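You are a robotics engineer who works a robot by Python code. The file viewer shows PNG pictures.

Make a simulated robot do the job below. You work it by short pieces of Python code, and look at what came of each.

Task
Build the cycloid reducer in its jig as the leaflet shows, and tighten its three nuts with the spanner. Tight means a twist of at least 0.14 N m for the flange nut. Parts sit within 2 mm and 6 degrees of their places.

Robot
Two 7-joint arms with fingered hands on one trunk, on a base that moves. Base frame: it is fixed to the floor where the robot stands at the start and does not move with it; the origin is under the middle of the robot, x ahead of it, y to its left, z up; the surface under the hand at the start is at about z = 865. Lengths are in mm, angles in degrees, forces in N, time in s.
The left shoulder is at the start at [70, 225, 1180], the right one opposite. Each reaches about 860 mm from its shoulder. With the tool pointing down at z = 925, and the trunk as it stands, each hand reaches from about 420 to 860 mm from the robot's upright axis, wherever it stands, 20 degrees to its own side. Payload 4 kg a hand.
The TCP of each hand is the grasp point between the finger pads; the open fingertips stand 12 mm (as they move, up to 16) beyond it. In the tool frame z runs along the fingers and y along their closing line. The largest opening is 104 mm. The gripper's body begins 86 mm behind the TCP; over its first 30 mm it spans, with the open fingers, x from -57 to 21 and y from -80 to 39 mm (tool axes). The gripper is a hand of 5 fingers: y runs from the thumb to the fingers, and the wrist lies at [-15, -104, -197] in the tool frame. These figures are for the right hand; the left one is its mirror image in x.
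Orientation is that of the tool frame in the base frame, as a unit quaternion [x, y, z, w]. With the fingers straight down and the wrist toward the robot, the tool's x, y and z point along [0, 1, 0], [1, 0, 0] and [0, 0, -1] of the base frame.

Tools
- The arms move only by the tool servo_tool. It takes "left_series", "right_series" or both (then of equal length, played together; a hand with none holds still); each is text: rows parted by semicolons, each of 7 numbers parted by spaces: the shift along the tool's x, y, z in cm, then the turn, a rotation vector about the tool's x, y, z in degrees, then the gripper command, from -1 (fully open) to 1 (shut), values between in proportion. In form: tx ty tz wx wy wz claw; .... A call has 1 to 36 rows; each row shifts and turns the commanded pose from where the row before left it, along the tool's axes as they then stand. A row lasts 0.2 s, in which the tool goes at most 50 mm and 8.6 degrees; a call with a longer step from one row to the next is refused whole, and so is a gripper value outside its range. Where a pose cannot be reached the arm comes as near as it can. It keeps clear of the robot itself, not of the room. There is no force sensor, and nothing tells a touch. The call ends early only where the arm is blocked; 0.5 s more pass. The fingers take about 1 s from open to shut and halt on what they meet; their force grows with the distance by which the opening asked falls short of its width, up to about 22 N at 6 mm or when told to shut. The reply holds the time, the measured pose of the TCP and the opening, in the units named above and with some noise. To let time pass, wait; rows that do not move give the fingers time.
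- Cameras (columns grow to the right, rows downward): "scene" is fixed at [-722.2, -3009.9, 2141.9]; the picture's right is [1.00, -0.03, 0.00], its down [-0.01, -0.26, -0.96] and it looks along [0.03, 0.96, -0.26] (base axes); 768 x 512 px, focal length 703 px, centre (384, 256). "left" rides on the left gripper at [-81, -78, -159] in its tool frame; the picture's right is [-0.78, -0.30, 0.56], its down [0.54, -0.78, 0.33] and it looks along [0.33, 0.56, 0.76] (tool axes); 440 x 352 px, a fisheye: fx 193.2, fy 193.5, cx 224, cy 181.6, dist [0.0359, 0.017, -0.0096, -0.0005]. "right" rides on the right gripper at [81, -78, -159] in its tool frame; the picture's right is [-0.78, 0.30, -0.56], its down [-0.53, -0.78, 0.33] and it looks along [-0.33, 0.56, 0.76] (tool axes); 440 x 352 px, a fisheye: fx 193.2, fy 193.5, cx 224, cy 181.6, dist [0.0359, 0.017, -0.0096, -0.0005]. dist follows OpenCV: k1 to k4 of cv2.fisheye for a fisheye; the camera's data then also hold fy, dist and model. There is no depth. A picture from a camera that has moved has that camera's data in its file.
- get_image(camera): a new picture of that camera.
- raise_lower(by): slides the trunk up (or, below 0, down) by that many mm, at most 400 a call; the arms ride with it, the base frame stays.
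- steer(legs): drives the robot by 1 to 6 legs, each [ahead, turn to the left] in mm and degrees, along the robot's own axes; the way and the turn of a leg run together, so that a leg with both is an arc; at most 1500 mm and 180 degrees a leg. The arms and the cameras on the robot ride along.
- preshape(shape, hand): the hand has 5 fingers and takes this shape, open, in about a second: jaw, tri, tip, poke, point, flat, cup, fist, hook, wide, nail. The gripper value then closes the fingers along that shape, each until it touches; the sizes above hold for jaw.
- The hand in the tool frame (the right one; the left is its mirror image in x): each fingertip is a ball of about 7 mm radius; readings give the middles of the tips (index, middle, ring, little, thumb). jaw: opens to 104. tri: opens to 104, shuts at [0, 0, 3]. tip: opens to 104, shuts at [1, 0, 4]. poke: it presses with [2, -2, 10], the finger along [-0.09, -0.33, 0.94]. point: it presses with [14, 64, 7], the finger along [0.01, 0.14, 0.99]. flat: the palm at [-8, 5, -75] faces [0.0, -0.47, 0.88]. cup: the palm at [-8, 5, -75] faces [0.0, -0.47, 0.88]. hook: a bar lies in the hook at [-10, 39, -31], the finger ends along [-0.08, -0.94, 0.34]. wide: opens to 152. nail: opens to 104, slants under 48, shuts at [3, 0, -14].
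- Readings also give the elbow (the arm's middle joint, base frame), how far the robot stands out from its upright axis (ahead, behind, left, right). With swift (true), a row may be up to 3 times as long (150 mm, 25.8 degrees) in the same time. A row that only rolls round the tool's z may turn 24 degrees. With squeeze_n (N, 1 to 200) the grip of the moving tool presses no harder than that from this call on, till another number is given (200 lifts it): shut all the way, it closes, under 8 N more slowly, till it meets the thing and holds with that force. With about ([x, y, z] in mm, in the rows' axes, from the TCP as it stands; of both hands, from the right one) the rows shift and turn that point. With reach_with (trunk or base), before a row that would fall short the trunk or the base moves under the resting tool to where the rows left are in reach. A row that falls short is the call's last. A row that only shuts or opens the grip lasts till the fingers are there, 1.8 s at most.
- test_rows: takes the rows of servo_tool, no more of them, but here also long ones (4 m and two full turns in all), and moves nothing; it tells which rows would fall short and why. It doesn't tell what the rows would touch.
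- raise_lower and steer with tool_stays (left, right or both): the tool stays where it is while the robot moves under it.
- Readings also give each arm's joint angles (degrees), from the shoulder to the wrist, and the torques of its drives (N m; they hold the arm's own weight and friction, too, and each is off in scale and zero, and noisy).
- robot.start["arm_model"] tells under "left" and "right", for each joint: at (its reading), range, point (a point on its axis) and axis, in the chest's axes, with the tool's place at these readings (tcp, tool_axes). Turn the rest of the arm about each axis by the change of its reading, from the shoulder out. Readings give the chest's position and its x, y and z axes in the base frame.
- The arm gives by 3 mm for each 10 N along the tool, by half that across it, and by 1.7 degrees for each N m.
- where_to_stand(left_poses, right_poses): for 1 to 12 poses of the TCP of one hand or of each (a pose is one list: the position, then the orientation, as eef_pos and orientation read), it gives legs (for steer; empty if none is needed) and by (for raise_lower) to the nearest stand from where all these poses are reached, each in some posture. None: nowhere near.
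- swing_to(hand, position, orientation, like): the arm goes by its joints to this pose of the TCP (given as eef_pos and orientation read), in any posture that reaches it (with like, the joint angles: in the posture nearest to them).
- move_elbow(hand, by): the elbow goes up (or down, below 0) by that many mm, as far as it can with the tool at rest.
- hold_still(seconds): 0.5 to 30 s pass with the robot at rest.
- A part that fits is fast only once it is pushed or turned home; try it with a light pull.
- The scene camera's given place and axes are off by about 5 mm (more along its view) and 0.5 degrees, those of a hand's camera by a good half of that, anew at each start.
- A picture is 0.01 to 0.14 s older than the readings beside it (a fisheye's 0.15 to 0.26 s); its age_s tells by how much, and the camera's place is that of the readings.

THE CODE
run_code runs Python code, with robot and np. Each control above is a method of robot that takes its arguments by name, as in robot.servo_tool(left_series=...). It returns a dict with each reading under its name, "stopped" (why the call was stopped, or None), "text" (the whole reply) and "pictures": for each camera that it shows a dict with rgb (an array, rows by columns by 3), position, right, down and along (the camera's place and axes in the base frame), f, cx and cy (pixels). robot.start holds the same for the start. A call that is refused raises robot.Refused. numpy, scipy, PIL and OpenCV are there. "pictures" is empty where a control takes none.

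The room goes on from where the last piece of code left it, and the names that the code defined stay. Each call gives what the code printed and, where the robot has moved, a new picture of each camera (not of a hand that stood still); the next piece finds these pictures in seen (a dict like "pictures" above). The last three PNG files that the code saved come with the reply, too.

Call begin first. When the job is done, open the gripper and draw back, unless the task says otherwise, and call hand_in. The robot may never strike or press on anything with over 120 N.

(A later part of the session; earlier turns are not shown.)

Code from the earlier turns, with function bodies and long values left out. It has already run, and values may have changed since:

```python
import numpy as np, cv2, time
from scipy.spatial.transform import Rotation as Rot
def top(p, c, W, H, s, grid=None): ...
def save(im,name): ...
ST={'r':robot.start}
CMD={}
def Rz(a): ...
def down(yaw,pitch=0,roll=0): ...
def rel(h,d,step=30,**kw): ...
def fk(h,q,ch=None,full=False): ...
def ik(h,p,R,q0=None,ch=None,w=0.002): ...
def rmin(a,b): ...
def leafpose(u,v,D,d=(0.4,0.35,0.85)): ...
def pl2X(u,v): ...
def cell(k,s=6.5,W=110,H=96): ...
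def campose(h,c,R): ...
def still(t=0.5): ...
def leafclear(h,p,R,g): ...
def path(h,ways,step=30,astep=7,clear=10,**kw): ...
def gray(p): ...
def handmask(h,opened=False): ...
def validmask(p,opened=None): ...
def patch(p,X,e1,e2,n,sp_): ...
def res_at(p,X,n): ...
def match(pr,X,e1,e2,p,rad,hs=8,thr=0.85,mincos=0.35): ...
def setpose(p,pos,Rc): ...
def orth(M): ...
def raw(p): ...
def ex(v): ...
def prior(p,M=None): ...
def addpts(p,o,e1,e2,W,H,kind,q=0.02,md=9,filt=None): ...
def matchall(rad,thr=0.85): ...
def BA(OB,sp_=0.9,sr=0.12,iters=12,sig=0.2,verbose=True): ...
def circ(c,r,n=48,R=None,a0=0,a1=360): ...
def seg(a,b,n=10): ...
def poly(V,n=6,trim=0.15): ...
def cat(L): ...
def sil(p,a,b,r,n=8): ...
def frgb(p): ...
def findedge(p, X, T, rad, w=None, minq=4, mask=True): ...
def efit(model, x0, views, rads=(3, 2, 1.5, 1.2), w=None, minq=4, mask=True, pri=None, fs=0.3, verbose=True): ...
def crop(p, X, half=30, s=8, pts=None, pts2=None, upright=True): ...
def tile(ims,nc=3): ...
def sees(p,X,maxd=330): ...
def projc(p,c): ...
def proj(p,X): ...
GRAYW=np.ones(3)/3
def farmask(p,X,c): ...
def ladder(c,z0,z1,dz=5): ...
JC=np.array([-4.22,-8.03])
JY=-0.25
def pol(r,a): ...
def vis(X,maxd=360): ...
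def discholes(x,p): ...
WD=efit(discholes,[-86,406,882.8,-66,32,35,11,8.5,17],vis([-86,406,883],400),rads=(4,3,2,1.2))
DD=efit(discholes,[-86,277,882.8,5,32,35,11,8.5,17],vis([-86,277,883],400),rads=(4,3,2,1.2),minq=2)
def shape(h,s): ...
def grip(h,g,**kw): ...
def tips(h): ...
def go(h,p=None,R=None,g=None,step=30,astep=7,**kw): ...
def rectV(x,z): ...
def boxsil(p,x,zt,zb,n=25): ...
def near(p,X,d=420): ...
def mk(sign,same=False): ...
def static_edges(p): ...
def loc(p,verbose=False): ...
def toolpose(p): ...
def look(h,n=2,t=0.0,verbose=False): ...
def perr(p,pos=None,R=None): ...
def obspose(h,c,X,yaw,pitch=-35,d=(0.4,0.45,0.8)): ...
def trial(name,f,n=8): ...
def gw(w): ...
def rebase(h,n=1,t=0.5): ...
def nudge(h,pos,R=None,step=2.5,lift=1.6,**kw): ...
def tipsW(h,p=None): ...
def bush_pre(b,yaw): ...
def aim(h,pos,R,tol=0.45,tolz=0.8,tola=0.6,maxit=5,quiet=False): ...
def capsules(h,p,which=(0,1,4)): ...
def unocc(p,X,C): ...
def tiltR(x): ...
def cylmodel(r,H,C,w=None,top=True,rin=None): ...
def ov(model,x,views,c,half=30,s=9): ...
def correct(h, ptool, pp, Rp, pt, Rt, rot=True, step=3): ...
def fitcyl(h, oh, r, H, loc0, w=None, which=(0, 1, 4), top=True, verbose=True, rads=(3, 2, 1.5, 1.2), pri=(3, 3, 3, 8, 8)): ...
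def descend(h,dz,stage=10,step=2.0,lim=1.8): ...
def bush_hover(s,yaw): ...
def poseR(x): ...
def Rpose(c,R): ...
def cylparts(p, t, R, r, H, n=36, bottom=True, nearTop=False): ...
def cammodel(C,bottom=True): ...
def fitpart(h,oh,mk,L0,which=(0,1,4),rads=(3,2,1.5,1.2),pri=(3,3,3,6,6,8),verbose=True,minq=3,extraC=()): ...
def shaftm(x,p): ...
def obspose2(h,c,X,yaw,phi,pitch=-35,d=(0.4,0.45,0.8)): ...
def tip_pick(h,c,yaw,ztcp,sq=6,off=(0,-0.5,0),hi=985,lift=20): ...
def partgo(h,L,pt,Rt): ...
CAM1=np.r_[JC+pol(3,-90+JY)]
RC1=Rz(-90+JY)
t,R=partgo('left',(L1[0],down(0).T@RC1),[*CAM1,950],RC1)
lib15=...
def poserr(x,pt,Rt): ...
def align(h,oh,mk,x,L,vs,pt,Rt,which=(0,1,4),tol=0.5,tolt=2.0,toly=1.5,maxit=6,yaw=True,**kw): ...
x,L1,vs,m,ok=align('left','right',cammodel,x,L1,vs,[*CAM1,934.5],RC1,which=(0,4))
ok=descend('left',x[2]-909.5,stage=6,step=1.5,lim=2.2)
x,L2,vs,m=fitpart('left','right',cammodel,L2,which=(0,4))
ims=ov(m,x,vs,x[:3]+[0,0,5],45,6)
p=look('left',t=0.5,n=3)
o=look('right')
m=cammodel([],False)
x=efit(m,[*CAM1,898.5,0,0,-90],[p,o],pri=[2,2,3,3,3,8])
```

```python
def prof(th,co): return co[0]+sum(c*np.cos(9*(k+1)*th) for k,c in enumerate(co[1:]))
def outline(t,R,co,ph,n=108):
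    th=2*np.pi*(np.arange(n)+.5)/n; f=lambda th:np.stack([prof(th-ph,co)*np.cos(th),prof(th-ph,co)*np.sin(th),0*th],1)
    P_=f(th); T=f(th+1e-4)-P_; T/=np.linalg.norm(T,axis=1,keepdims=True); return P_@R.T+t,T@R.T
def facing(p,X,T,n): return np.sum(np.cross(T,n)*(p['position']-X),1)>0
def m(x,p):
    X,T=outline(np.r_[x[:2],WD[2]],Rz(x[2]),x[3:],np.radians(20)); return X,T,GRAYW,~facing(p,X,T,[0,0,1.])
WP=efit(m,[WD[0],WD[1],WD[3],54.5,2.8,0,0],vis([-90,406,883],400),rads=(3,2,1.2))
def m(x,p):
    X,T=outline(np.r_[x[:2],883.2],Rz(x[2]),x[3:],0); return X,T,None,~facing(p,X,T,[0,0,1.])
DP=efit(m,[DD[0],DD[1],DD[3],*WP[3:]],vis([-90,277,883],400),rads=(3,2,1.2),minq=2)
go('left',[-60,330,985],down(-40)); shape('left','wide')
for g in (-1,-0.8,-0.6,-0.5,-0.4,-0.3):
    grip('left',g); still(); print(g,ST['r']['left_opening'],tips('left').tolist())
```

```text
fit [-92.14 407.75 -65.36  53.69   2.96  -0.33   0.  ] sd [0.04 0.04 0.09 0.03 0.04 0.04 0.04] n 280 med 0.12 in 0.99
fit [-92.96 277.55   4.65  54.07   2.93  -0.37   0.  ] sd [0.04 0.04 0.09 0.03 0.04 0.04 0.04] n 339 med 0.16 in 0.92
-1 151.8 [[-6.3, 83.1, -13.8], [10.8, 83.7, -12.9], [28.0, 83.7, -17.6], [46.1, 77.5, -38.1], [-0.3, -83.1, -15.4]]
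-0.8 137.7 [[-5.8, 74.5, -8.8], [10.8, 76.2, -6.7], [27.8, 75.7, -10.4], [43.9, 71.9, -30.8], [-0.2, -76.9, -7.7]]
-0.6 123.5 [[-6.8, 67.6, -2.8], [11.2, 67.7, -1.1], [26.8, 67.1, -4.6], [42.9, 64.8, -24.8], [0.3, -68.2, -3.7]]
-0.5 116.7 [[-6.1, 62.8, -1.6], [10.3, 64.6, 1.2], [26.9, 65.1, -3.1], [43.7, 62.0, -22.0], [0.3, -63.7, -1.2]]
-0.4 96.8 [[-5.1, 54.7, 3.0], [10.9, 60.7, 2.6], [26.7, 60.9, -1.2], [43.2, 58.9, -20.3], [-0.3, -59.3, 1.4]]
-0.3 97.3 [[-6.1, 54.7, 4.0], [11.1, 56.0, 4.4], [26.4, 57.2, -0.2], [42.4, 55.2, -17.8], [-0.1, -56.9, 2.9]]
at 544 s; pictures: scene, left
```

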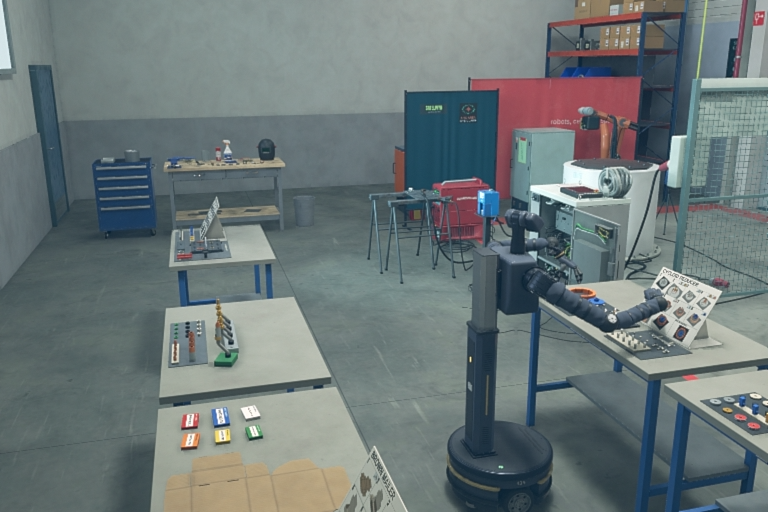

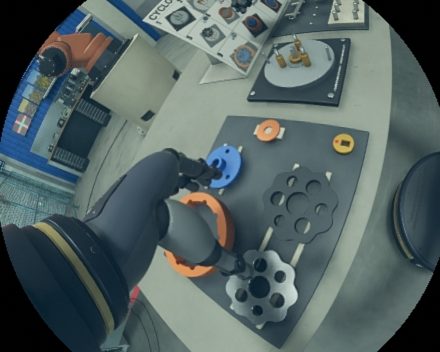

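```python
DCO=[53.85,2.95,-0.35]
def discmodel(ph):
    def mk(C):
        def m(x,p):
            R=poseR(x); t=np.array(x[:3]); n=R[:,2]; L=[];U=[]
            X,T=outline(t,R,DCO,np.radians(ph),126); L.append((X,T)); U.append(~facing(p,X,T,n))
            X,T=outline(t-10*n,R,DCO,np.radians(ph),126); L.append((X,T)); v=p['position']-X; U.append(np.sum(np.cross(T,n)*v,1)>0.3*np.linalg.norm(v,axis=1))
            for k in range(7):
                c=t if k==6 else t+R@np.r_[pol(32 if k%2==0 else 35,60*k),0]; r=17 if k==6 else (11,8.5)[k%2]
                X,T=circ(c,r,28 if k==6 else 16,R); L.append((X,T)); U.append(facing(p,X,T,n))
            X,T=cat(L); return X,T,None,np.concatenate(U)&unocc(p,X,C)
        return m
    return mk
def disc_pre(c,axis):
    R=down(axis-1.25); t=np.array([c[0],c[1],881.3])-R@[1.25,-1.7,0]
    path('left',[([*CMD['left'][0][:2],985],None,-0.62),([t[0],t[1],985],R),(t+[0,0,25],R)])
    aim('left',t+[0,0,25],R,tol=1,tolz=1.5); go('left',t,step=3); p=aim('left',t,R,tol=0.7,tolz=0.5,maxit=3); return p
rebase('left'); p0=disc_pre(WP,WP[2]+20); print(tipsW('left',p0),p0['locinfo'])
WX=np.r_[WP[:2],883.25,0,0,WP[2]]; m=discmodel(20)(capsules('left',p0,(0,1,2,4)))
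save(crop(p0,WX[:3],85,5,m(WX,p0)[0][m(WX,p0)[3]],tipsW('left',p0)),'a.png')
```

```text
aim left 2 [-0.18 -0.19  0.21] [-0.11  0.17 -0.06]
aim left 3 [-0.01  0.26 -1.13] [-0.23  0.11 -0.05]
[[ -49.908  353.408  881.006]
 [ -36.819  363.148  882.042]
 [ -24.824  374.06   885.175]
 [ -15.494  387.171  905.304]
 [-139.805  455.988  883.86 ]] pts 0 edges 136 med 0.18 in 0.95 d [-0.77  1.05  0.18 -0.01 -0.05  0.05] sd [0.22 0.37 0.33]
at 556 s; pictures: scene, left, a.png
```

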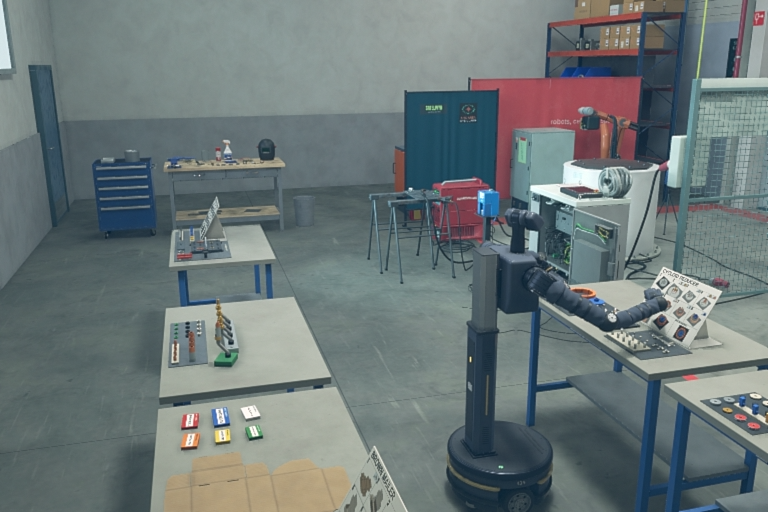

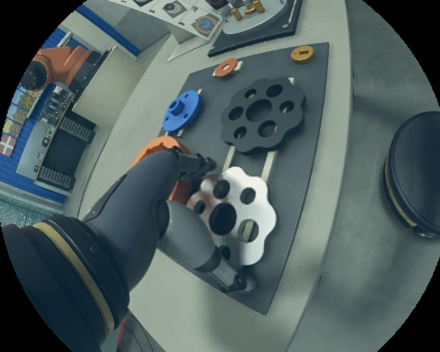

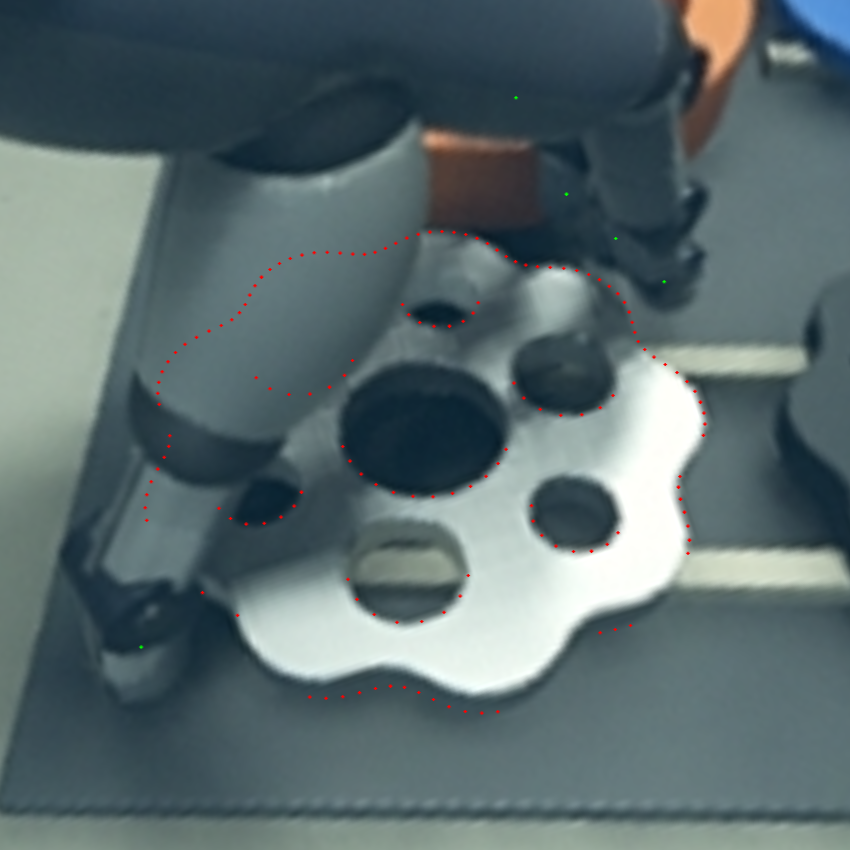

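```python
def capsules(h,p,which=(0,1,4)):
    a,R=p['tool']; T=np.array(p['r'][h+'_fingertips']); C=[]; sx=1 if h=='right' else -1
    for k in which:
        t=T[k]; sg=-1 if k==4 else 1; f=np.clip((60-abs(t[1]))/45,0,1)
        m=t+np.array([0,sg*(2+8*f),-18+2*f]); e=m+np.array([0,sg*(-6+14*f),-28.])
        C+=[(a+R@t,a+R@m,8.8),(a+R@m,a+R@e,10.5)]
        if k==4: C.append((a+R@(e+[0,4*(1-f),-14]),a+R@np.array([0,-32,-95.]),17.5))
    C.append((a+R@np.array([-5*sx,22,-72.]),a+R@np.array([-5*sx,-45,-120.]),20))
    return C
grip('left',-0.45,squeeze_n=7); grip('left',-0.25,squeeze_n=7); still(); print(ST['r']['left_opening'],tips('left').tolist())
grip('left',-0.25,squeeze_n=15); still(); print(ST['r']['left_opening'],tips('left').tolist())
rel('left',[0,0,12],step=3); a,R=p0['tool']; L0=(R.T@(WX[:3]-a),R.T@poseR(WX))
x,L1,vs,m=fitpart('left',None,discmodel(20),L0,which=(0,1,2,4),rads=(4,3,2,1.2)); print(L0[0],L1[0],ST['r']['left_opening'],tips('left').tolist())
save(tile(ov(m,x,vs,x[:3],80,5),2),'a.png')
```

```text
98.7 [[-6.8, 58.8, 2.2], [11.1, 59.1, 4.4], [26.6, 55.2, -0.4], [41.7, 52.8, -16.8], [0.0, -58.9, 2.3]]
98.6 [[-5.5, 59.0, 2.8], [10.8, 57.9, 3.9], [26.6, 50.6, 0.1], [41.7, 49.7, -13.9], [0.0, -57.6, 2.6]]
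fit [-93.42 410.87 893.85 -13.02   1.68 -67.74] sd [0.29 0.12 0.5  0.51 0.37 0.22] n 73 med 0.35 in 0.60
[ 1.068 -1.499 -3.085] [ 1.433 -4.593 -0.126] 94.5 [[-5.9, 54.1, 3.3], [10.5, 54.0, 3.7], [26.7, 55.0, 0.3], [43.4, 52.5, -17.8], [0.0, -55.7, 3.5]]
at 562 s; pictures: scene, left, a.png
```

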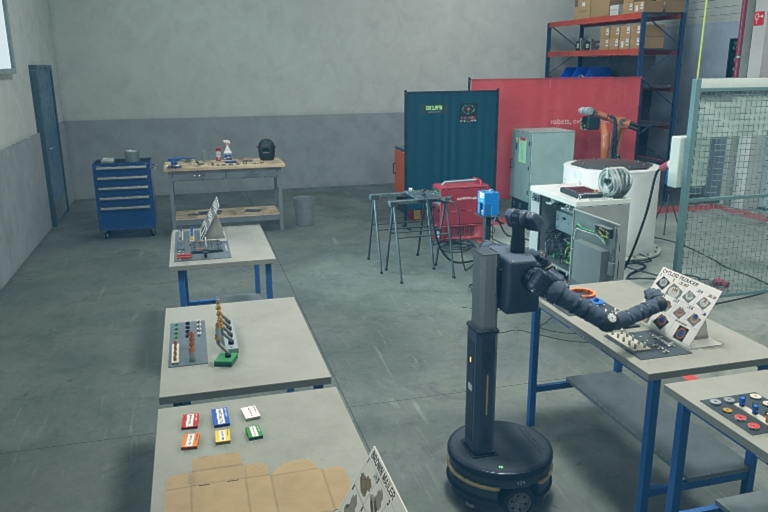

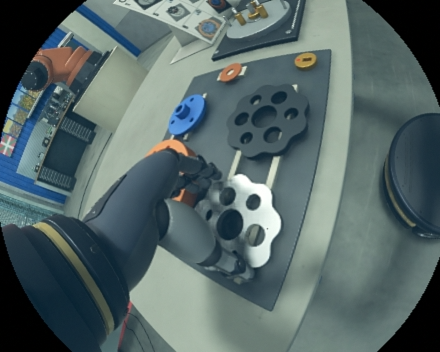

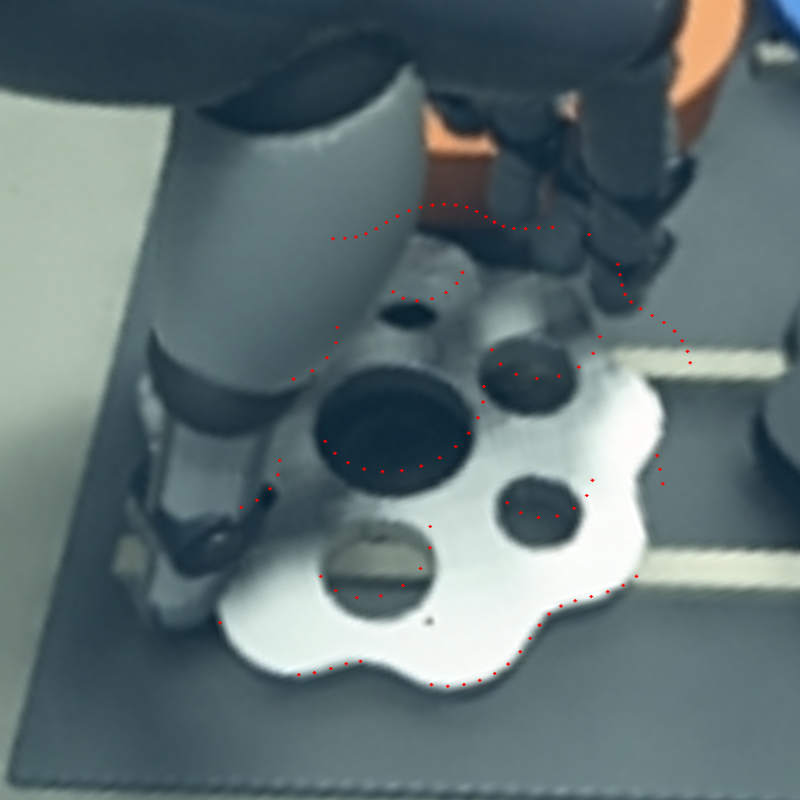

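```python
print(ST['r']['left_joint torques'],perr(vs[0]),vs[0]['tool'][0])
grip('left',-0.62); p=look('left',t=0.5,n=2)
m=discmodel(20)(capsules('left',p,(0,1,2,4))); x=efit(m,WX,[p],rads=(4,3,2,1.2),mask=False,pri=[3,3,.2,.2,.2,5]); print(x-WX); WX=x
save(tile(ov(m,x,[p],x[:3],80,4),2),'a.png')
```

```text
[11.26, 11.82, 4.19, 1.29, 0.41, 0.6, -0.02] (array([0., 0., 0.]), array([0., 0., 0.])) [-91.304 406.548 893.732]
fit [-92.65 412.   883.06   0.     0.01 -63.64] sd [0.11 0.07 0.17 0.16 0.13 0.13] n 109 med 0.15 in 0.93
[-0.512  4.254 -0.19   0.004  0.006  1.719]
at 563 s; pictures: scene, left, a.png
```

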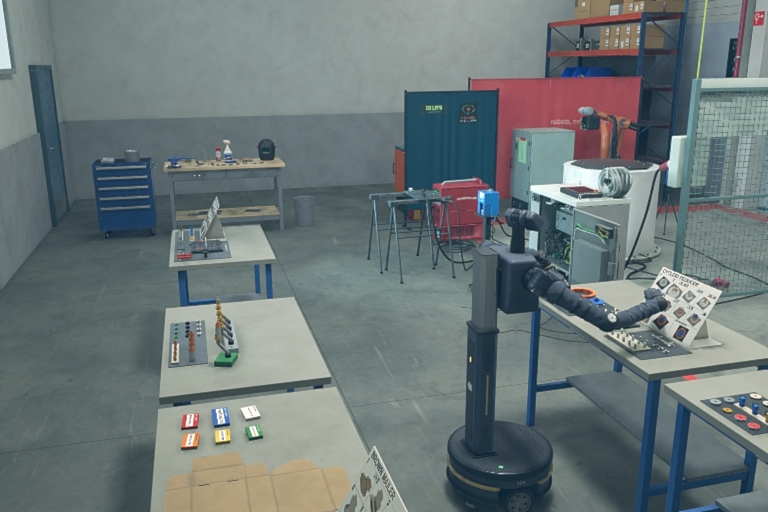

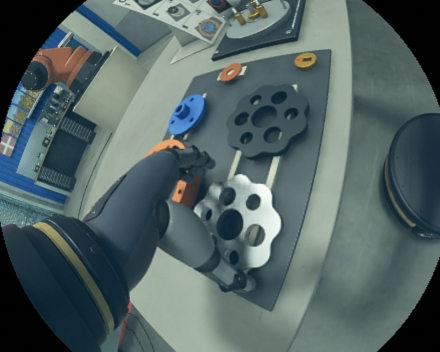

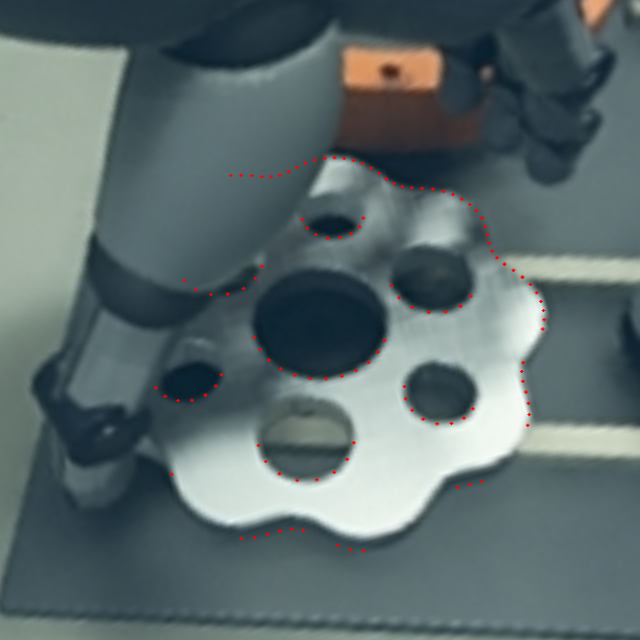

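```python
rebase('left'); axis=WX[5]+20; R=down(axis-1.25); t=np.array([WX[0],WX[1],880.0])-R@[1.25,-1.7,0]
go('left',t+[0,0,12],R,step=5); rebase('left'); go('left',t,step=3); p0=aim('left',t,R,tol=0.7,tolz=0.6,maxit=3)
grip('left',-0.45,squeeze_n=7); grip('left',-0.1,squeeze_n=7); still(); print(ST['r']['left_opening'],tips('left').tolist())
grip('left',-0.1,squeeze_n=200); still(1); print(ST['r']['left_opening'],tips('left').tolist(),ST['r']['left_joint torques'])
mk=discmodel(20); x=WX.copy()
for i in range(4):
    if i: rel('left',[0,0,2.5])
    p=look('left',t=0.5,n=2); m=mk(capsules('left',p,(0,1,2,4))); x=efit(m,x+[0,0,1.5*(i>0),0,0,0],[p],rads=(3,2,1.2),mask=False,pri=[3,3,3,3,3,5])
    print(p['tool'][0],ST['r']['left_opening'],tips('left')[[0,1,2,4]].tolist(),ST['r']['left_joint torques'])
save(tile(ov(m,x,[p],x[:3],80,4),2),'a.png')
```

```text
aim left 3 [ 0.95 -0.15  0.44] [-0.19  0.12 -0.3 ]
96.8 [[-7.2, 57.9, 3.1], [12.7, 56.6, 4.5], [26.5, 49.6, 0.0], [43.0, 50.6, -14.8], [-0.2, -59.9, 1.3]]
101.9 [[-6.9, 56.8, 3.6], [12.0, 57.3, 2.3], [27.2, 48.8, 1.3], [43.0, 50.6, -14.8], [-0.4, -58.4, 1.9]] [10.13, 11.66, 3.53, 0.88, 0.24, 0.59, -0.08]
fit [-92.58 412.56 882.39  -0.34  -0.07 -63.31] sd [0.25 0.08 0.44 0.37 0.26 0.16] n 89 med 0.14 in 0.84
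[-92.211 410.361 882.256] 101.9 [[-6.9, 56.8, 3.6], [12.0, 57.3, 2.3], [27.2, 48.8, 1.3], [-0.4, -58.4, 1.9]] [10.24, 11.43, 3.26, 1.36, 0.22, 0.6, -0.07]
fit [-91.61 413.1  882.6   -0.84  -0.41 -63.44] sd [0.25 0.08 0.43 0.37 0.27 0.17] n 84 med 0.12 in 0.88
[-90.773 410.571 882.77 ] 100.7 [[-6.4, 57.1, 3.6], [11.3, 55.8, 4.5], [27.9, 47.9, -0.3], [-0.4, -58.4, 1.9]] [12.11, 11.37, 5.1, 1.48, 0.56, 1.19, -0.13]
fit [-90.4  411.88 883.53  -0.58  -1.73 -63.52] sd [0.23 0.07 0.41 0.38 0.25 0.16] n 86 med 0.14 in 0.97
[-89.614 409.091 884.652] 100.5 [[-6.4, 57.1, 3.6], [11.3, 55.8, 4.5], [27.7, 48.4, -0.2], [-0.4, -58.4, 1.9]] [13.02, 12.96, 5.5, 1.65, 0.52, 0.94, 0.0]
fit [-86.06 411.9  878.96  -6.55  -1.6  -65.32] sd [0.29 0.2  0.48 0.77 0.42 0.5 ] n 41 med 0.30 in 0.56
[-90.692 412.092 897.115] 45.0 [[-5.4, 35.0, 5.9], [11.3, 39.6, 2.5], [27.3, 45.1, 0.5], [0.3, -25.9, 6.1]] [6.3, 7.66, 0.71, 1.28, 0.14, 0.4, -0.26]
at 580 s; pictures: scene, left, a.png
```

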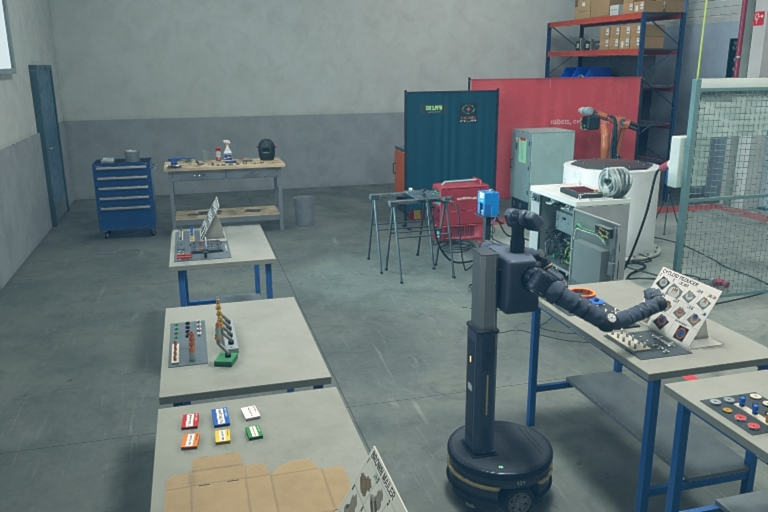

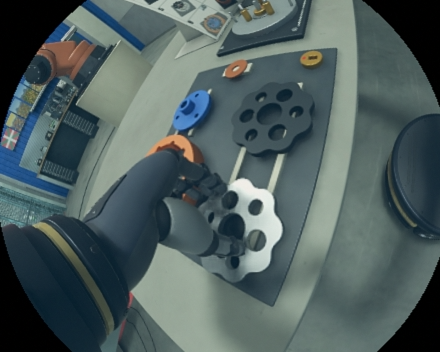

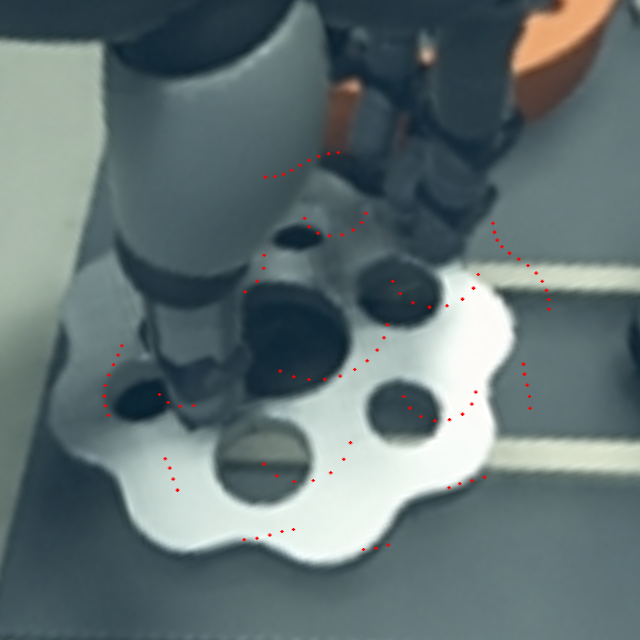

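```python
rel('left',[0,0,30],step=8); grip('left',-0.62); p=look('left',t=0.5,n=2); rebase('left')
m=discmodel(20)(capsules('left',p,(0,1,2,4))); x=efit(m,WX,[p],rads=(6,4,3,2,1.2),mask=False,pri=[5,5,.2,.2,.2,5]); print(x-WX); WX=x
im0=ov(m,x,[p],x[:3],80,3)
path('left',[([-90,410,990],None),([-10,0,990],down(0))]); rebase('left'); ims=[]
for g in (-0.36,-0.05):
    grip('left',g); p=look('left',t=0.5); o=look('right',n=3); a,R=p['tool']
    gg=[a+R@[0,y,z] for y in (-60,-40,-20,0,20,40,60) for z in (-60,-40,-20,0,10)]
    ims.append(crop(o,a+[0,0,25],85,4,tipsW('left',p),gg)); print(tips('left').tolist())
save(tile(ims,2),'a.png'); save(im0[0],'b.png')
```

```text
loc 299 pts 1 edges 106 med 0.17 in 0.89 d [ 0.04  0.5   0.49  0.02 -0.01  0.02] sd [0.27 0.45 0.41]
fit [-96.24 409.43 883.05   0.02   0.02 -72.96] sd [0.2  0.13 0.19 0.19 0.18 0.27] n 57 med 0.49 in 0.53
[-3.596 -2.572 -0.006  0.015  0.015 -9.319]
[[-6.0, 58.6, 3.9], [11.1, 57.8, 4.0], [28.0, 60.5, -0.3], [42.4, 57.4, -18.9], [-0.2, -59.5, 2.0]]
[[-6.1, 46.3, 4.1], [10.4, 47.3, 4.0], [27.2, 48.1, -0.4], [41.5, 47.5, -14.4], [0.2, -47.3, 2.9]]
at 592 s; pictures: scene, left, a.png, b.png
```

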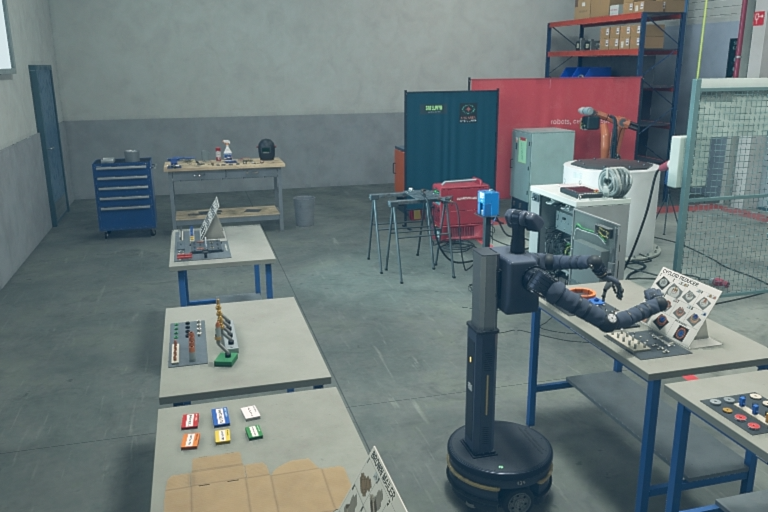

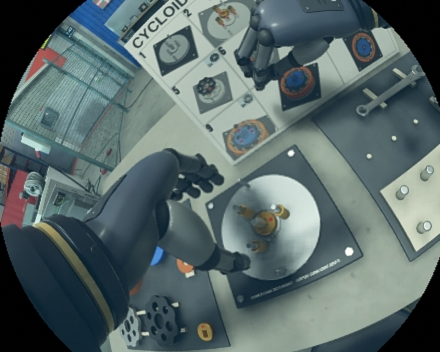

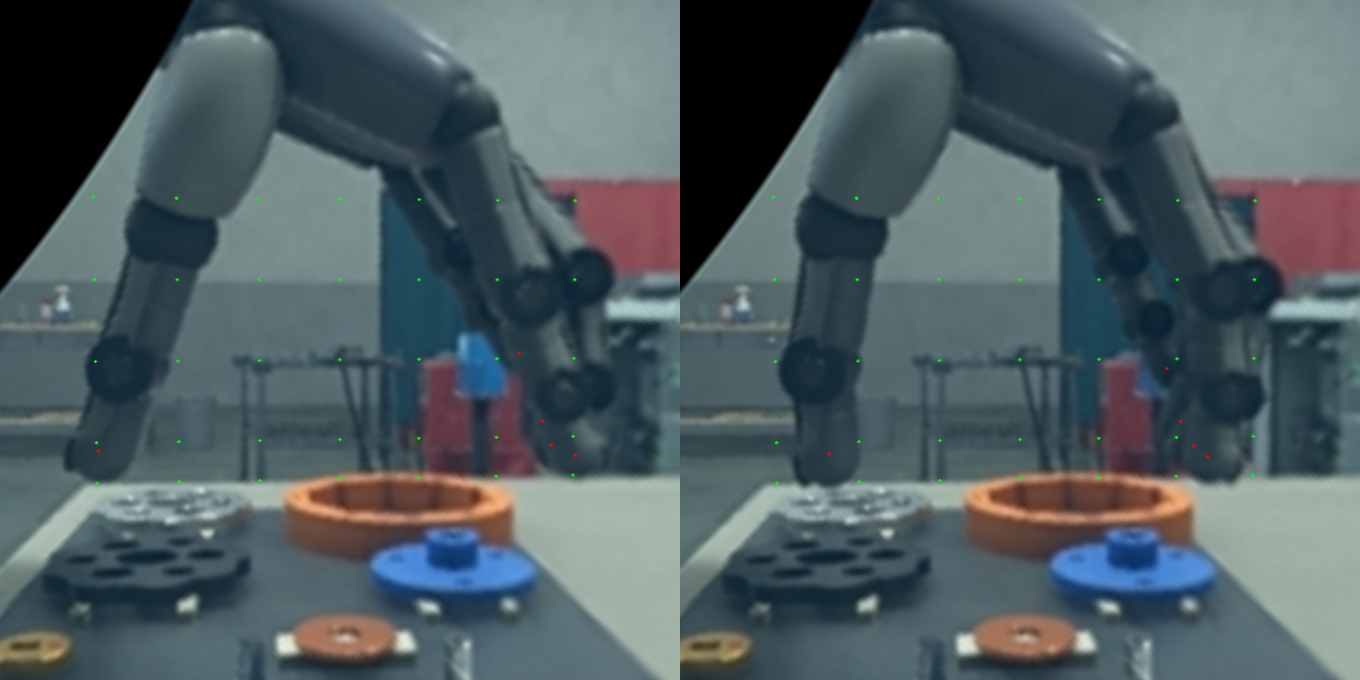

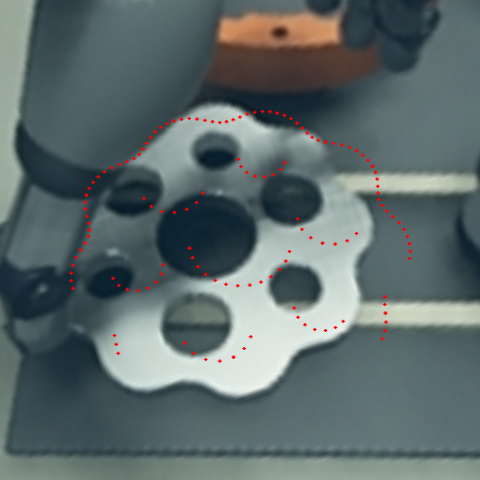

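```python
shape('left','tip'); grip('left',1)
WV=[]
for c,y in (((-95,420,1100),0),((-140,360,1110),-30),((-40,380,1110),-10)):
    p,R=campose('left',c,down(y)); path('left',[(p+[0,0,30],R),(p,R)] if not WV else [(p,R)]); WV.append(look('left',n=2,t=0.5))
best=None
for dx,dy in ((-95,415),(-97,420),(-100,424),(-93,424)):
    m=discmodel(20)([]); x=efit(m,[dx,dy,883.2,0,0,-64],WV,rads=(5,3,2,1.2),pri=[5,5,1,1,1,5]); sc=np.sum(abs(efit.r)<0.4)
    if best is None or sc>best[0]: best=(sc,x)
WX=best[1]; print(WX)
save(top(WV[0],[-92,415,873.3],160,160,5,10),'a.png')
```

```text
fit [-94.02 420.84 882.82  -0.5   -0.31 -63.86] sd [0.04 0.04 0.09 0.17 0.19 0.06] n 438 med 0.13 in 0.97
fit [-94.02 420.85 882.83  -0.52  -0.3  -63.86] sd [0.04 0.04 0.09 0.17 0.19 0.06] n 438 med 0.13 in 0.97
fit [-94.02 420.85 882.82  -0.51  -0.3  -63.86] sd [0.04 0.04 0.09 0.17 0.19 0.06] n 438 med 0.13 in 0.97
fit [-94.02 420.85 882.83  -0.52  -0.28 -63.86] sd [0.04 0.04 0.09 0.17 0.19 0.06] n 438 med 0.13 in 0.97
[-94.023 420.843 882.824  -0.505  -0.305 -63.862]
at 607 s; pictures: scene, left, a.png
```

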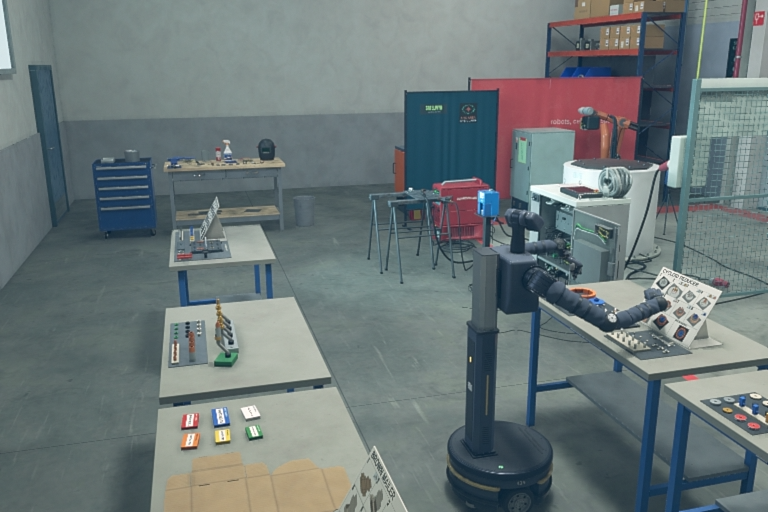

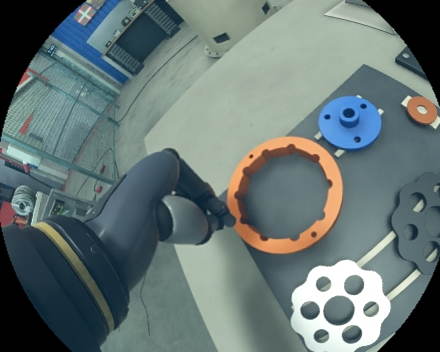

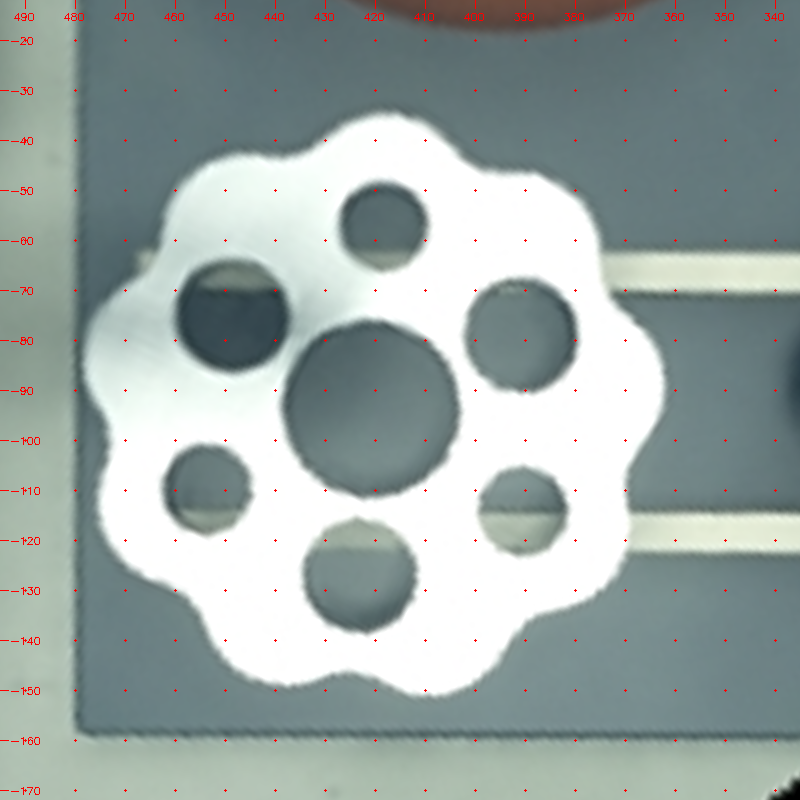

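```python
def hole_pre(c,ang,z=884.0):
    R=down(ang); hole=np.r_[np.array(c[:2])+pol(35,ang),z]
    path('left',[([*CMD['left'][0][:2],985],None,gw(81)),([hole[0]-47,hole[1],960],R)]); still()
    T=tips('left'); print(ST['r']['left_opening'],T[[0,4]].tolist()); f=(T[0,:2]+[0,47.5])/2
    t=hole-R@[f[0],f[1],0]
    go('left',t+[0,0,15],R,step=15); aim('left',t+[0,0,15],R,tol=0.7,tolz=1.2)
    return t,R,hole
rebase('left'); t,R,hole=hole_pre(WX,WX[5]+60)
p=look('left',n=3); m=discmodel(20)(capsules('left',p,(0,4))); x=efit(m,WX,[p],mask=False,pri=[3,3,.2,.2,.2,1]); print(x-WX,p['locinfo'])
save(crop(p,hole,40,8,tipsW('left',p)[[0]],circ([*hole[:2],883.2],8.5,20)[0]),'a.png'); print(tipsW('left',p)[[0,4]],hole)
```

```text
80.5 [[0.2, 46.9, 4.4], [-0.3, -48.0, 2.6]]
aim left 3 [0.19 0.12 0.33] [ 0.17 -0.08  0.19]
fit [-93.7  420.08 882.68  -0.35  -0.19 -63.99] sd [0.12 0.08 0.17 0.16 0.14 0.15] n 107 med 0.14 in 0.82
[ 0.322 -0.761 -0.143  0.159  0.114 -0.131] pts 3 edges 81 med 0.09 in 0.87 d [ 0.59 -0.22  0.5   0.05  0.04 -0.02] sd [0.21 0.44 0.42]
[[ -59.19   418.895  894.986]
 [-153.93   424.462  896.677]] [-59.103 418.486 884.   ]
at 618 s; pictures: scene, left, a.png
```

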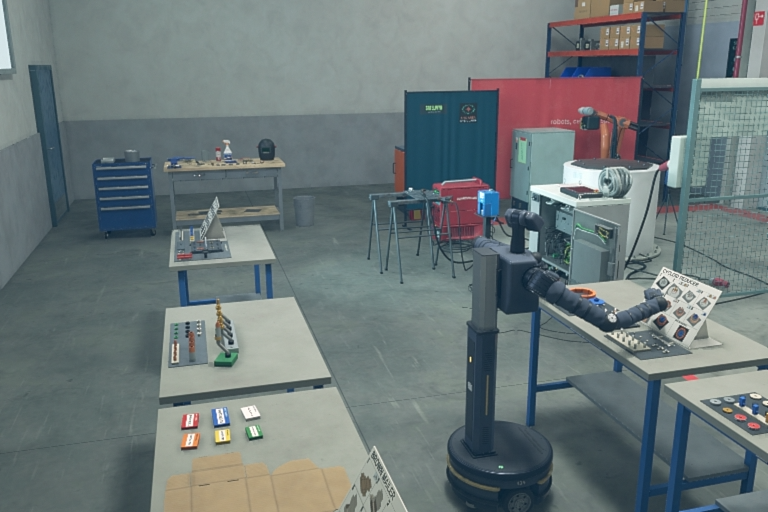

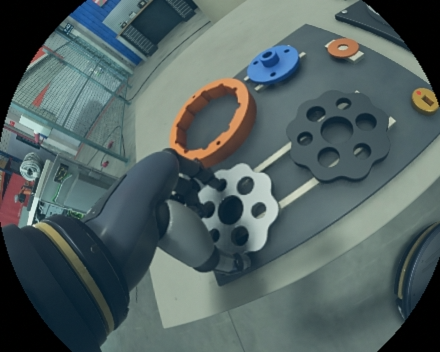

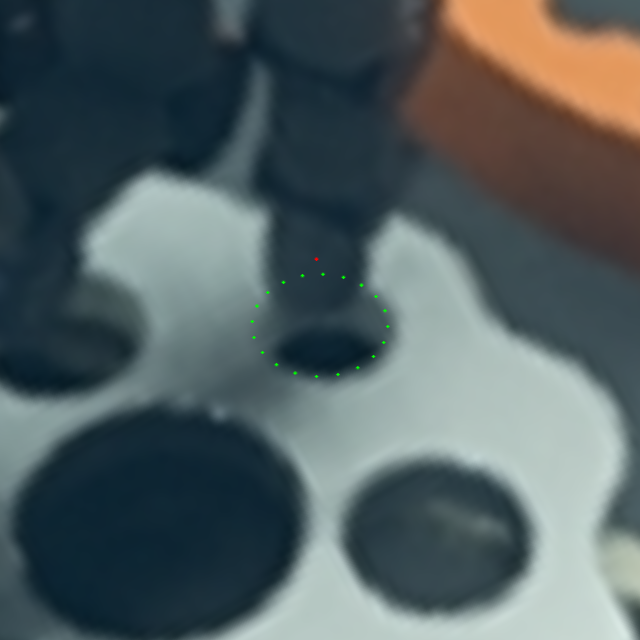

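```python
t=t+np.r_[x[:2]-WX[:2],0]; WX[:2]=x[:2]
go('left',t+[0,0,7],step=2); p=look('left',t=0.5); print(perr(p))
go('left',t,step=1.5); p0=look('left',t=0.5); print(perr(p0),tips('left')[[0,4]].tolist(),ST['r']['left_joint torques'])
assert abs(perr(p0)[0][2])<1.6
grip('left',gw(62),squeeze_n=7); still(); print(ST['r']['left_opening'],tips('left')[[0,4]].tolist())
grip('left',gw(62),squeeze_n=18); still(); print(ST['r']['left_opening'],tips('left')[[0,4]].tolist(),ST['r']['left_joint torques'])
mk=discmodel(20); x=WX.copy(); x[3:5]=0
for i in range(4):
    if i: rel('left',[0,0,2.5])
    p=look('left',t=0.5,n=2); m=mk(capsules('left',p,(0,4))); x=efit(m,x+[0,0,1.5*(i>0),0,0,0],[p],rads=(3,2,1.2),mask=False,pri=[3,3,3,3,3,5])
    print(p['tool'][0],ST['r']['left_opening'],tips('left')[[0,4]].tolist(),ST['r']['left_joint torques'])
    if ST['r']['left_opening']<68: break
save(tile(ov(m,x,[p],x[:3],80,4),2),'a.png')
```

```text
loc 314 pts 2 edges 81 med 0.14 in 0.86 d [ 0.8  -0.77 -0.7   0.01 -0.06  0.  ] sd [0.21 0.46 0.44]
(array([-0.943,  0.755,  0.275]), array([ 0.054, -0.046, -0.01 ]))
(array([-1.102,  0.438,  1.19 ]), array([0.036, 0.076, 0.011])) [[-0.2, 46.8, 3.8], [-0.3, -48.0, 2.6]] [9.67, 11.53, 3.93, 1.3, -0.15, 0.72, -0.06]
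75.7 [[0.1, 44.1, 4.0], [-0.1, -43.6, 2.8]]
72.3 [[-0.4, 42.8, 4.3], [0.8, -42.2, 3.5]] [9.34, 11.4, 3.93, 1.32, -0.16, 0.62, -0.07]
loc 316 pts 2 edges 76 med 0.10 in 0.80 d [-0.41 -0.8  -0.01  0.03 -0.05  0.03] sd [0.2  0.46 0.41]
fit [-93.87 420.69 882.82  -0.    -0.19 -63.91] sd [0.23 0.15 0.37 0.32 0.27 0.17] n 81 med 0.14 in 0.93
[-106.916  421.448  885.378] 72.3 [[-0.4, 42.8, 4.3], [0.8, -42.2, 3.5]] [9.43, 11.45, 3.9, 1.32, -0.14, 0.64, -0.08]
fit [-93.22 420.24 882.51   0.48  -0.4  -63.73] sd [0.25 0.16 0.4  0.33 0.29 0.17] n 77 med 0.12 in 0.90
[-106.     421.115  885.295] 70.8 [[-0.4, 42.8, 4.3], [0.8, -42.2, 3.5]] [11.35, 11.52, 4.87, 0.94, -0.2, 1.2, -0.01]
fit [-93.21 420.19 883.89   0.34   0.32 -63.71] sd [0.22 0.14 0.36 0.31 0.28 0.18] n 85 med 0.14 in 0.96
[-106.666  420.81   888.22 ] 70.6 [[-0.4, 42.8, 4.3], [0.8, -42.2, 3.5]] [11.8, 11.72, 5.14, 1.28, -0.24, 1.4, 0.01]
loc 319 pts 3 edges 80 med 0.11 in 0.81 d [ 0.96 -1.1  -0.56  0.03 -0.03  0.02] sd [0.21 0.46 0.44]
fit [-93.1  420.16 886.11  -0.04   0.64 -63.79] sd [0.19 0.13 0.33 0.3  0.27 0.15] n 92 med 0.10 in 0.96
[-106.315  420.948  890.203] 70.6 [[-0.4, 42.8, 4.3], [0.8, -42.2, 3.5]] [11.42, 12.59, 5.6, 1.34, -0.26, 1.4, -0.01]
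at 628 s; pictures: scene, left, a.png
```

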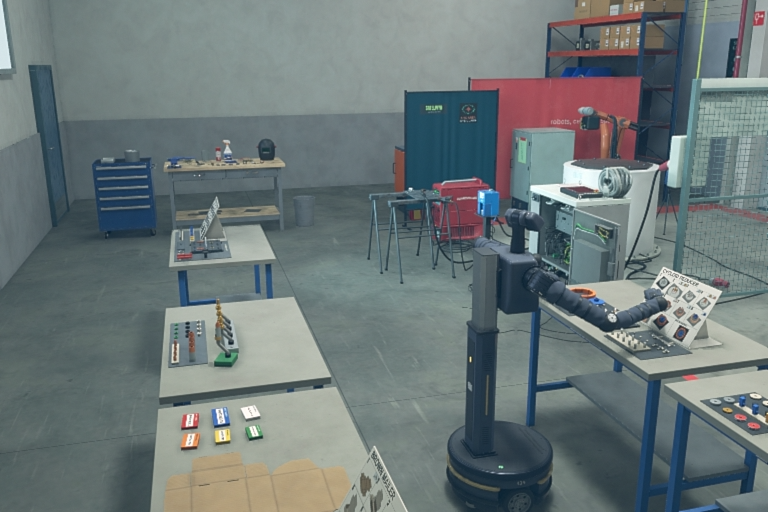

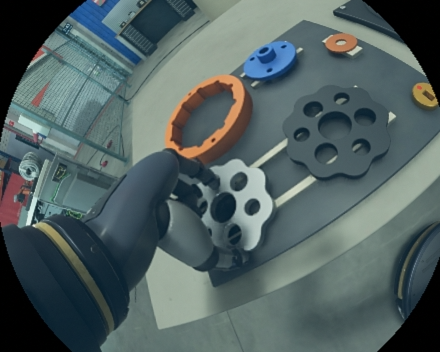

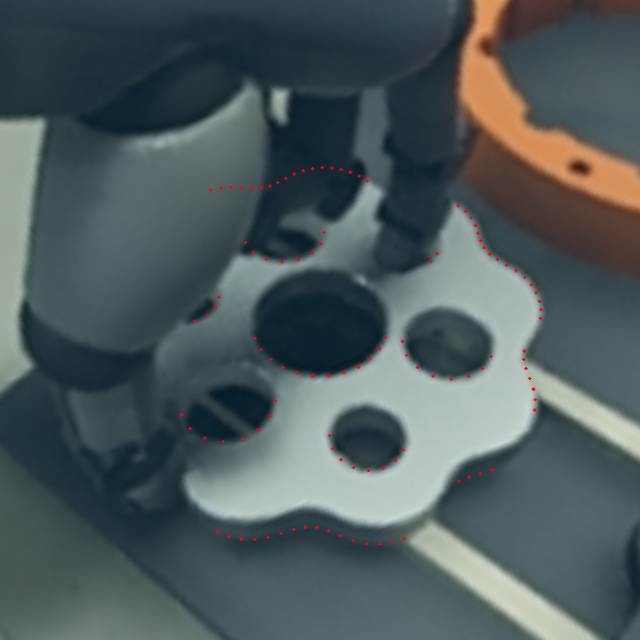

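```python
rel('left',[7,-5,0],step=2); rel('left',[0,0,-6.5],step=1.5); still()
grip('left',gw(80.5)); p=rebase('left',n=2)
m=mk(capsules('left',p,(0,4))); x=efit(m,x+[7,-5,-3,0,0,0],[p],rads=(4,3,2,1.2),mask=False,pri=[3,3,.3,.3,.3,5]); WX=x.copy()
R=down(WX[5]+60); hole=np.r_[WX[:2]+pol(35,WX[5]+60),880.3]; T=tips('left'); f=(T[0,:2]+[0,47.2])/2; t=hole-R@[f[0],f[1],0]; print(T[[0,4]].tolist(),t-p['tool'][0])
go('left',t,step=1.5); p0=look('left',t=0.5); print(perr(p0),ST['r']['left_joint torques'])
grip('left',gw(62),squeeze_n=7); still(); grip('left',1,squeeze_n=20); still(); print(ST['r']['left_opening'],tips('left').tolist())
for i in range(4):
    if i in(1,2): rel('left',[0,0,4],step=2)
    if i==3: still(5)
    p=look('left',t=0.5,n=2); m=mk(capsules('left',p,(0,4))); x=efit(m,x+[0,0,3*(i in(1,2)),0,0,0],[p],rads=(3,2,1.2),mask=False,pri=[3,3,3,3,3,5])
    print(p['tool'][0],'dz %.2f'%(p['tool'][0][2]-x[2]),ST['r']['left_opening'],tips('left')[[0,4]].tolist())
    if ST['r']['left_opening']<66: break
save(tile(ov(m,x,[p],x[:3],80,4),2),'a.png')
```

```text
fit [-86.86 415.27 883.22  -0.2    0.14 -63.28] sd [0.15 0.1  0.22 0.21 0.18 0.16] n 87 med 0.13 in 0.87
[[-0.8, 47.6, 3.7], [0.2, -47.3, 2.8]] [ 1.054  0.713 -5.741]
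(array([ 0.019, -0.399,  1.241]), array([-0.058, -0.054, -0.011])) [10.24, 11.81, 4.12, 1.29, -0.12, 0.76, -0.03]
71.4 [[1.0, 43.2, 3.9], [8.6, -3.6, -59.4], [24.3, -4.8, -64.7], [37.4, -4.5, -71.3], [0.4, -43.0, 3.0]]
fit [-86.24 415.8  882.09   0.39  -0.77 -63.4 ] sd [0.25 0.16 0.39 0.29 0.29 0.18] n 79 med 0.15 in 0.94
[-99.125 415.914 881.526] dz -0.56 71.4 [[1.0, 43.2, 3.9], [0.4, -43.0, 3.0]]
fit [-86.53 416.44 882.79   0.53  -0.26 -63.02] sd [0.24 0.15 0.37 0.3  0.29 0.17] n 80 med 0.14 in 0.91
[-99.099 416.734 882.739] dz -0.05 71.6 [[-0.8, 41.8, 2.9], [0.4, -43.0, 3.0]]
fit [-85.38 415.46 885.5   -0.45  -0.32 -64.47] sd [0.21 0.13 0.33 0.31 0.28 0.16] n 88 med 0.12 in 0.91
[-98.113 416.11  885.716] dz 0.22 71.6 [[-1.2, 43.2, 4.3], [1.7, -43.2, 2.7]]
fit [-85.34 415.18 885.34  -0.41  -0.45 -63.8 ] sd [0.2  0.13 0.33 0.32 0.29 0.16] n 90 med 0.13 in 0.91
[-98.133 416.13  885.674] dz 0.33 71.6 [[-1.3, 42.3, 3.9], [0.0, -42.7, 3.2]]
at 646 s; pictures: scene, left, a.png
```

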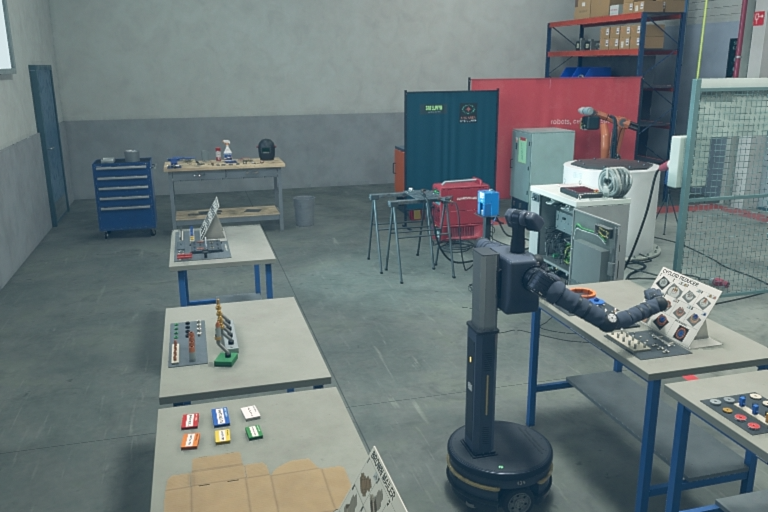

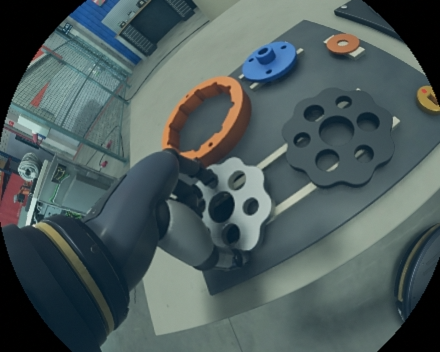

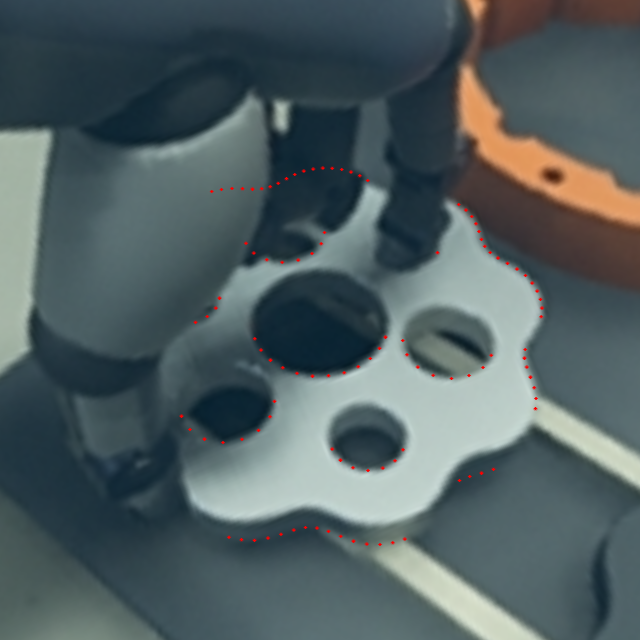

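```python
a,R=p['tool']; CMD['left']=(a,R); L1=(R.T@(x[:3]-a),R.T@poseR(x))
D1=np.array([-4.35,-11.07]); RD1=Rz(-90+JY)
t,R=partgo('left',L1,[*D1,953],RD1)
path('left',[(a+[0,0,8],None,None,3),(a+[0,0,25],None,None,6),([-70,170,915],R,None,12),([-60,130,960],R,None,10),(t+[0,0,5],R,None,10),(t,R,None,3)],astep=3)
x,L2,vs,m=fitpart('left','right',mk,L1,which=(0,4)); print(L1[0],L2[0],poserr(x,[*D1,953],RD1),ST['r']['left_opening'])
save(tile(ov(m,x,vs,x[:3]-[0,0,15],75,4.2),2),'a.png')
```

```text
fit [ -6.73 -11.15 957.11  -0.93   0.89 -88.38] sd [0.06 0.06 0.05 0.07 0.09 0.13] n 229 med 0.22 in 0.79
[-0.125 12.824  0.319] [ 0.363 12.121 -0.42 ] (array([-2.379, -0.08 ,  4.106]), array([-0.913,  0.909,  1.872])) 71.7
at 657 s; pictures: scene, left, a.png
```

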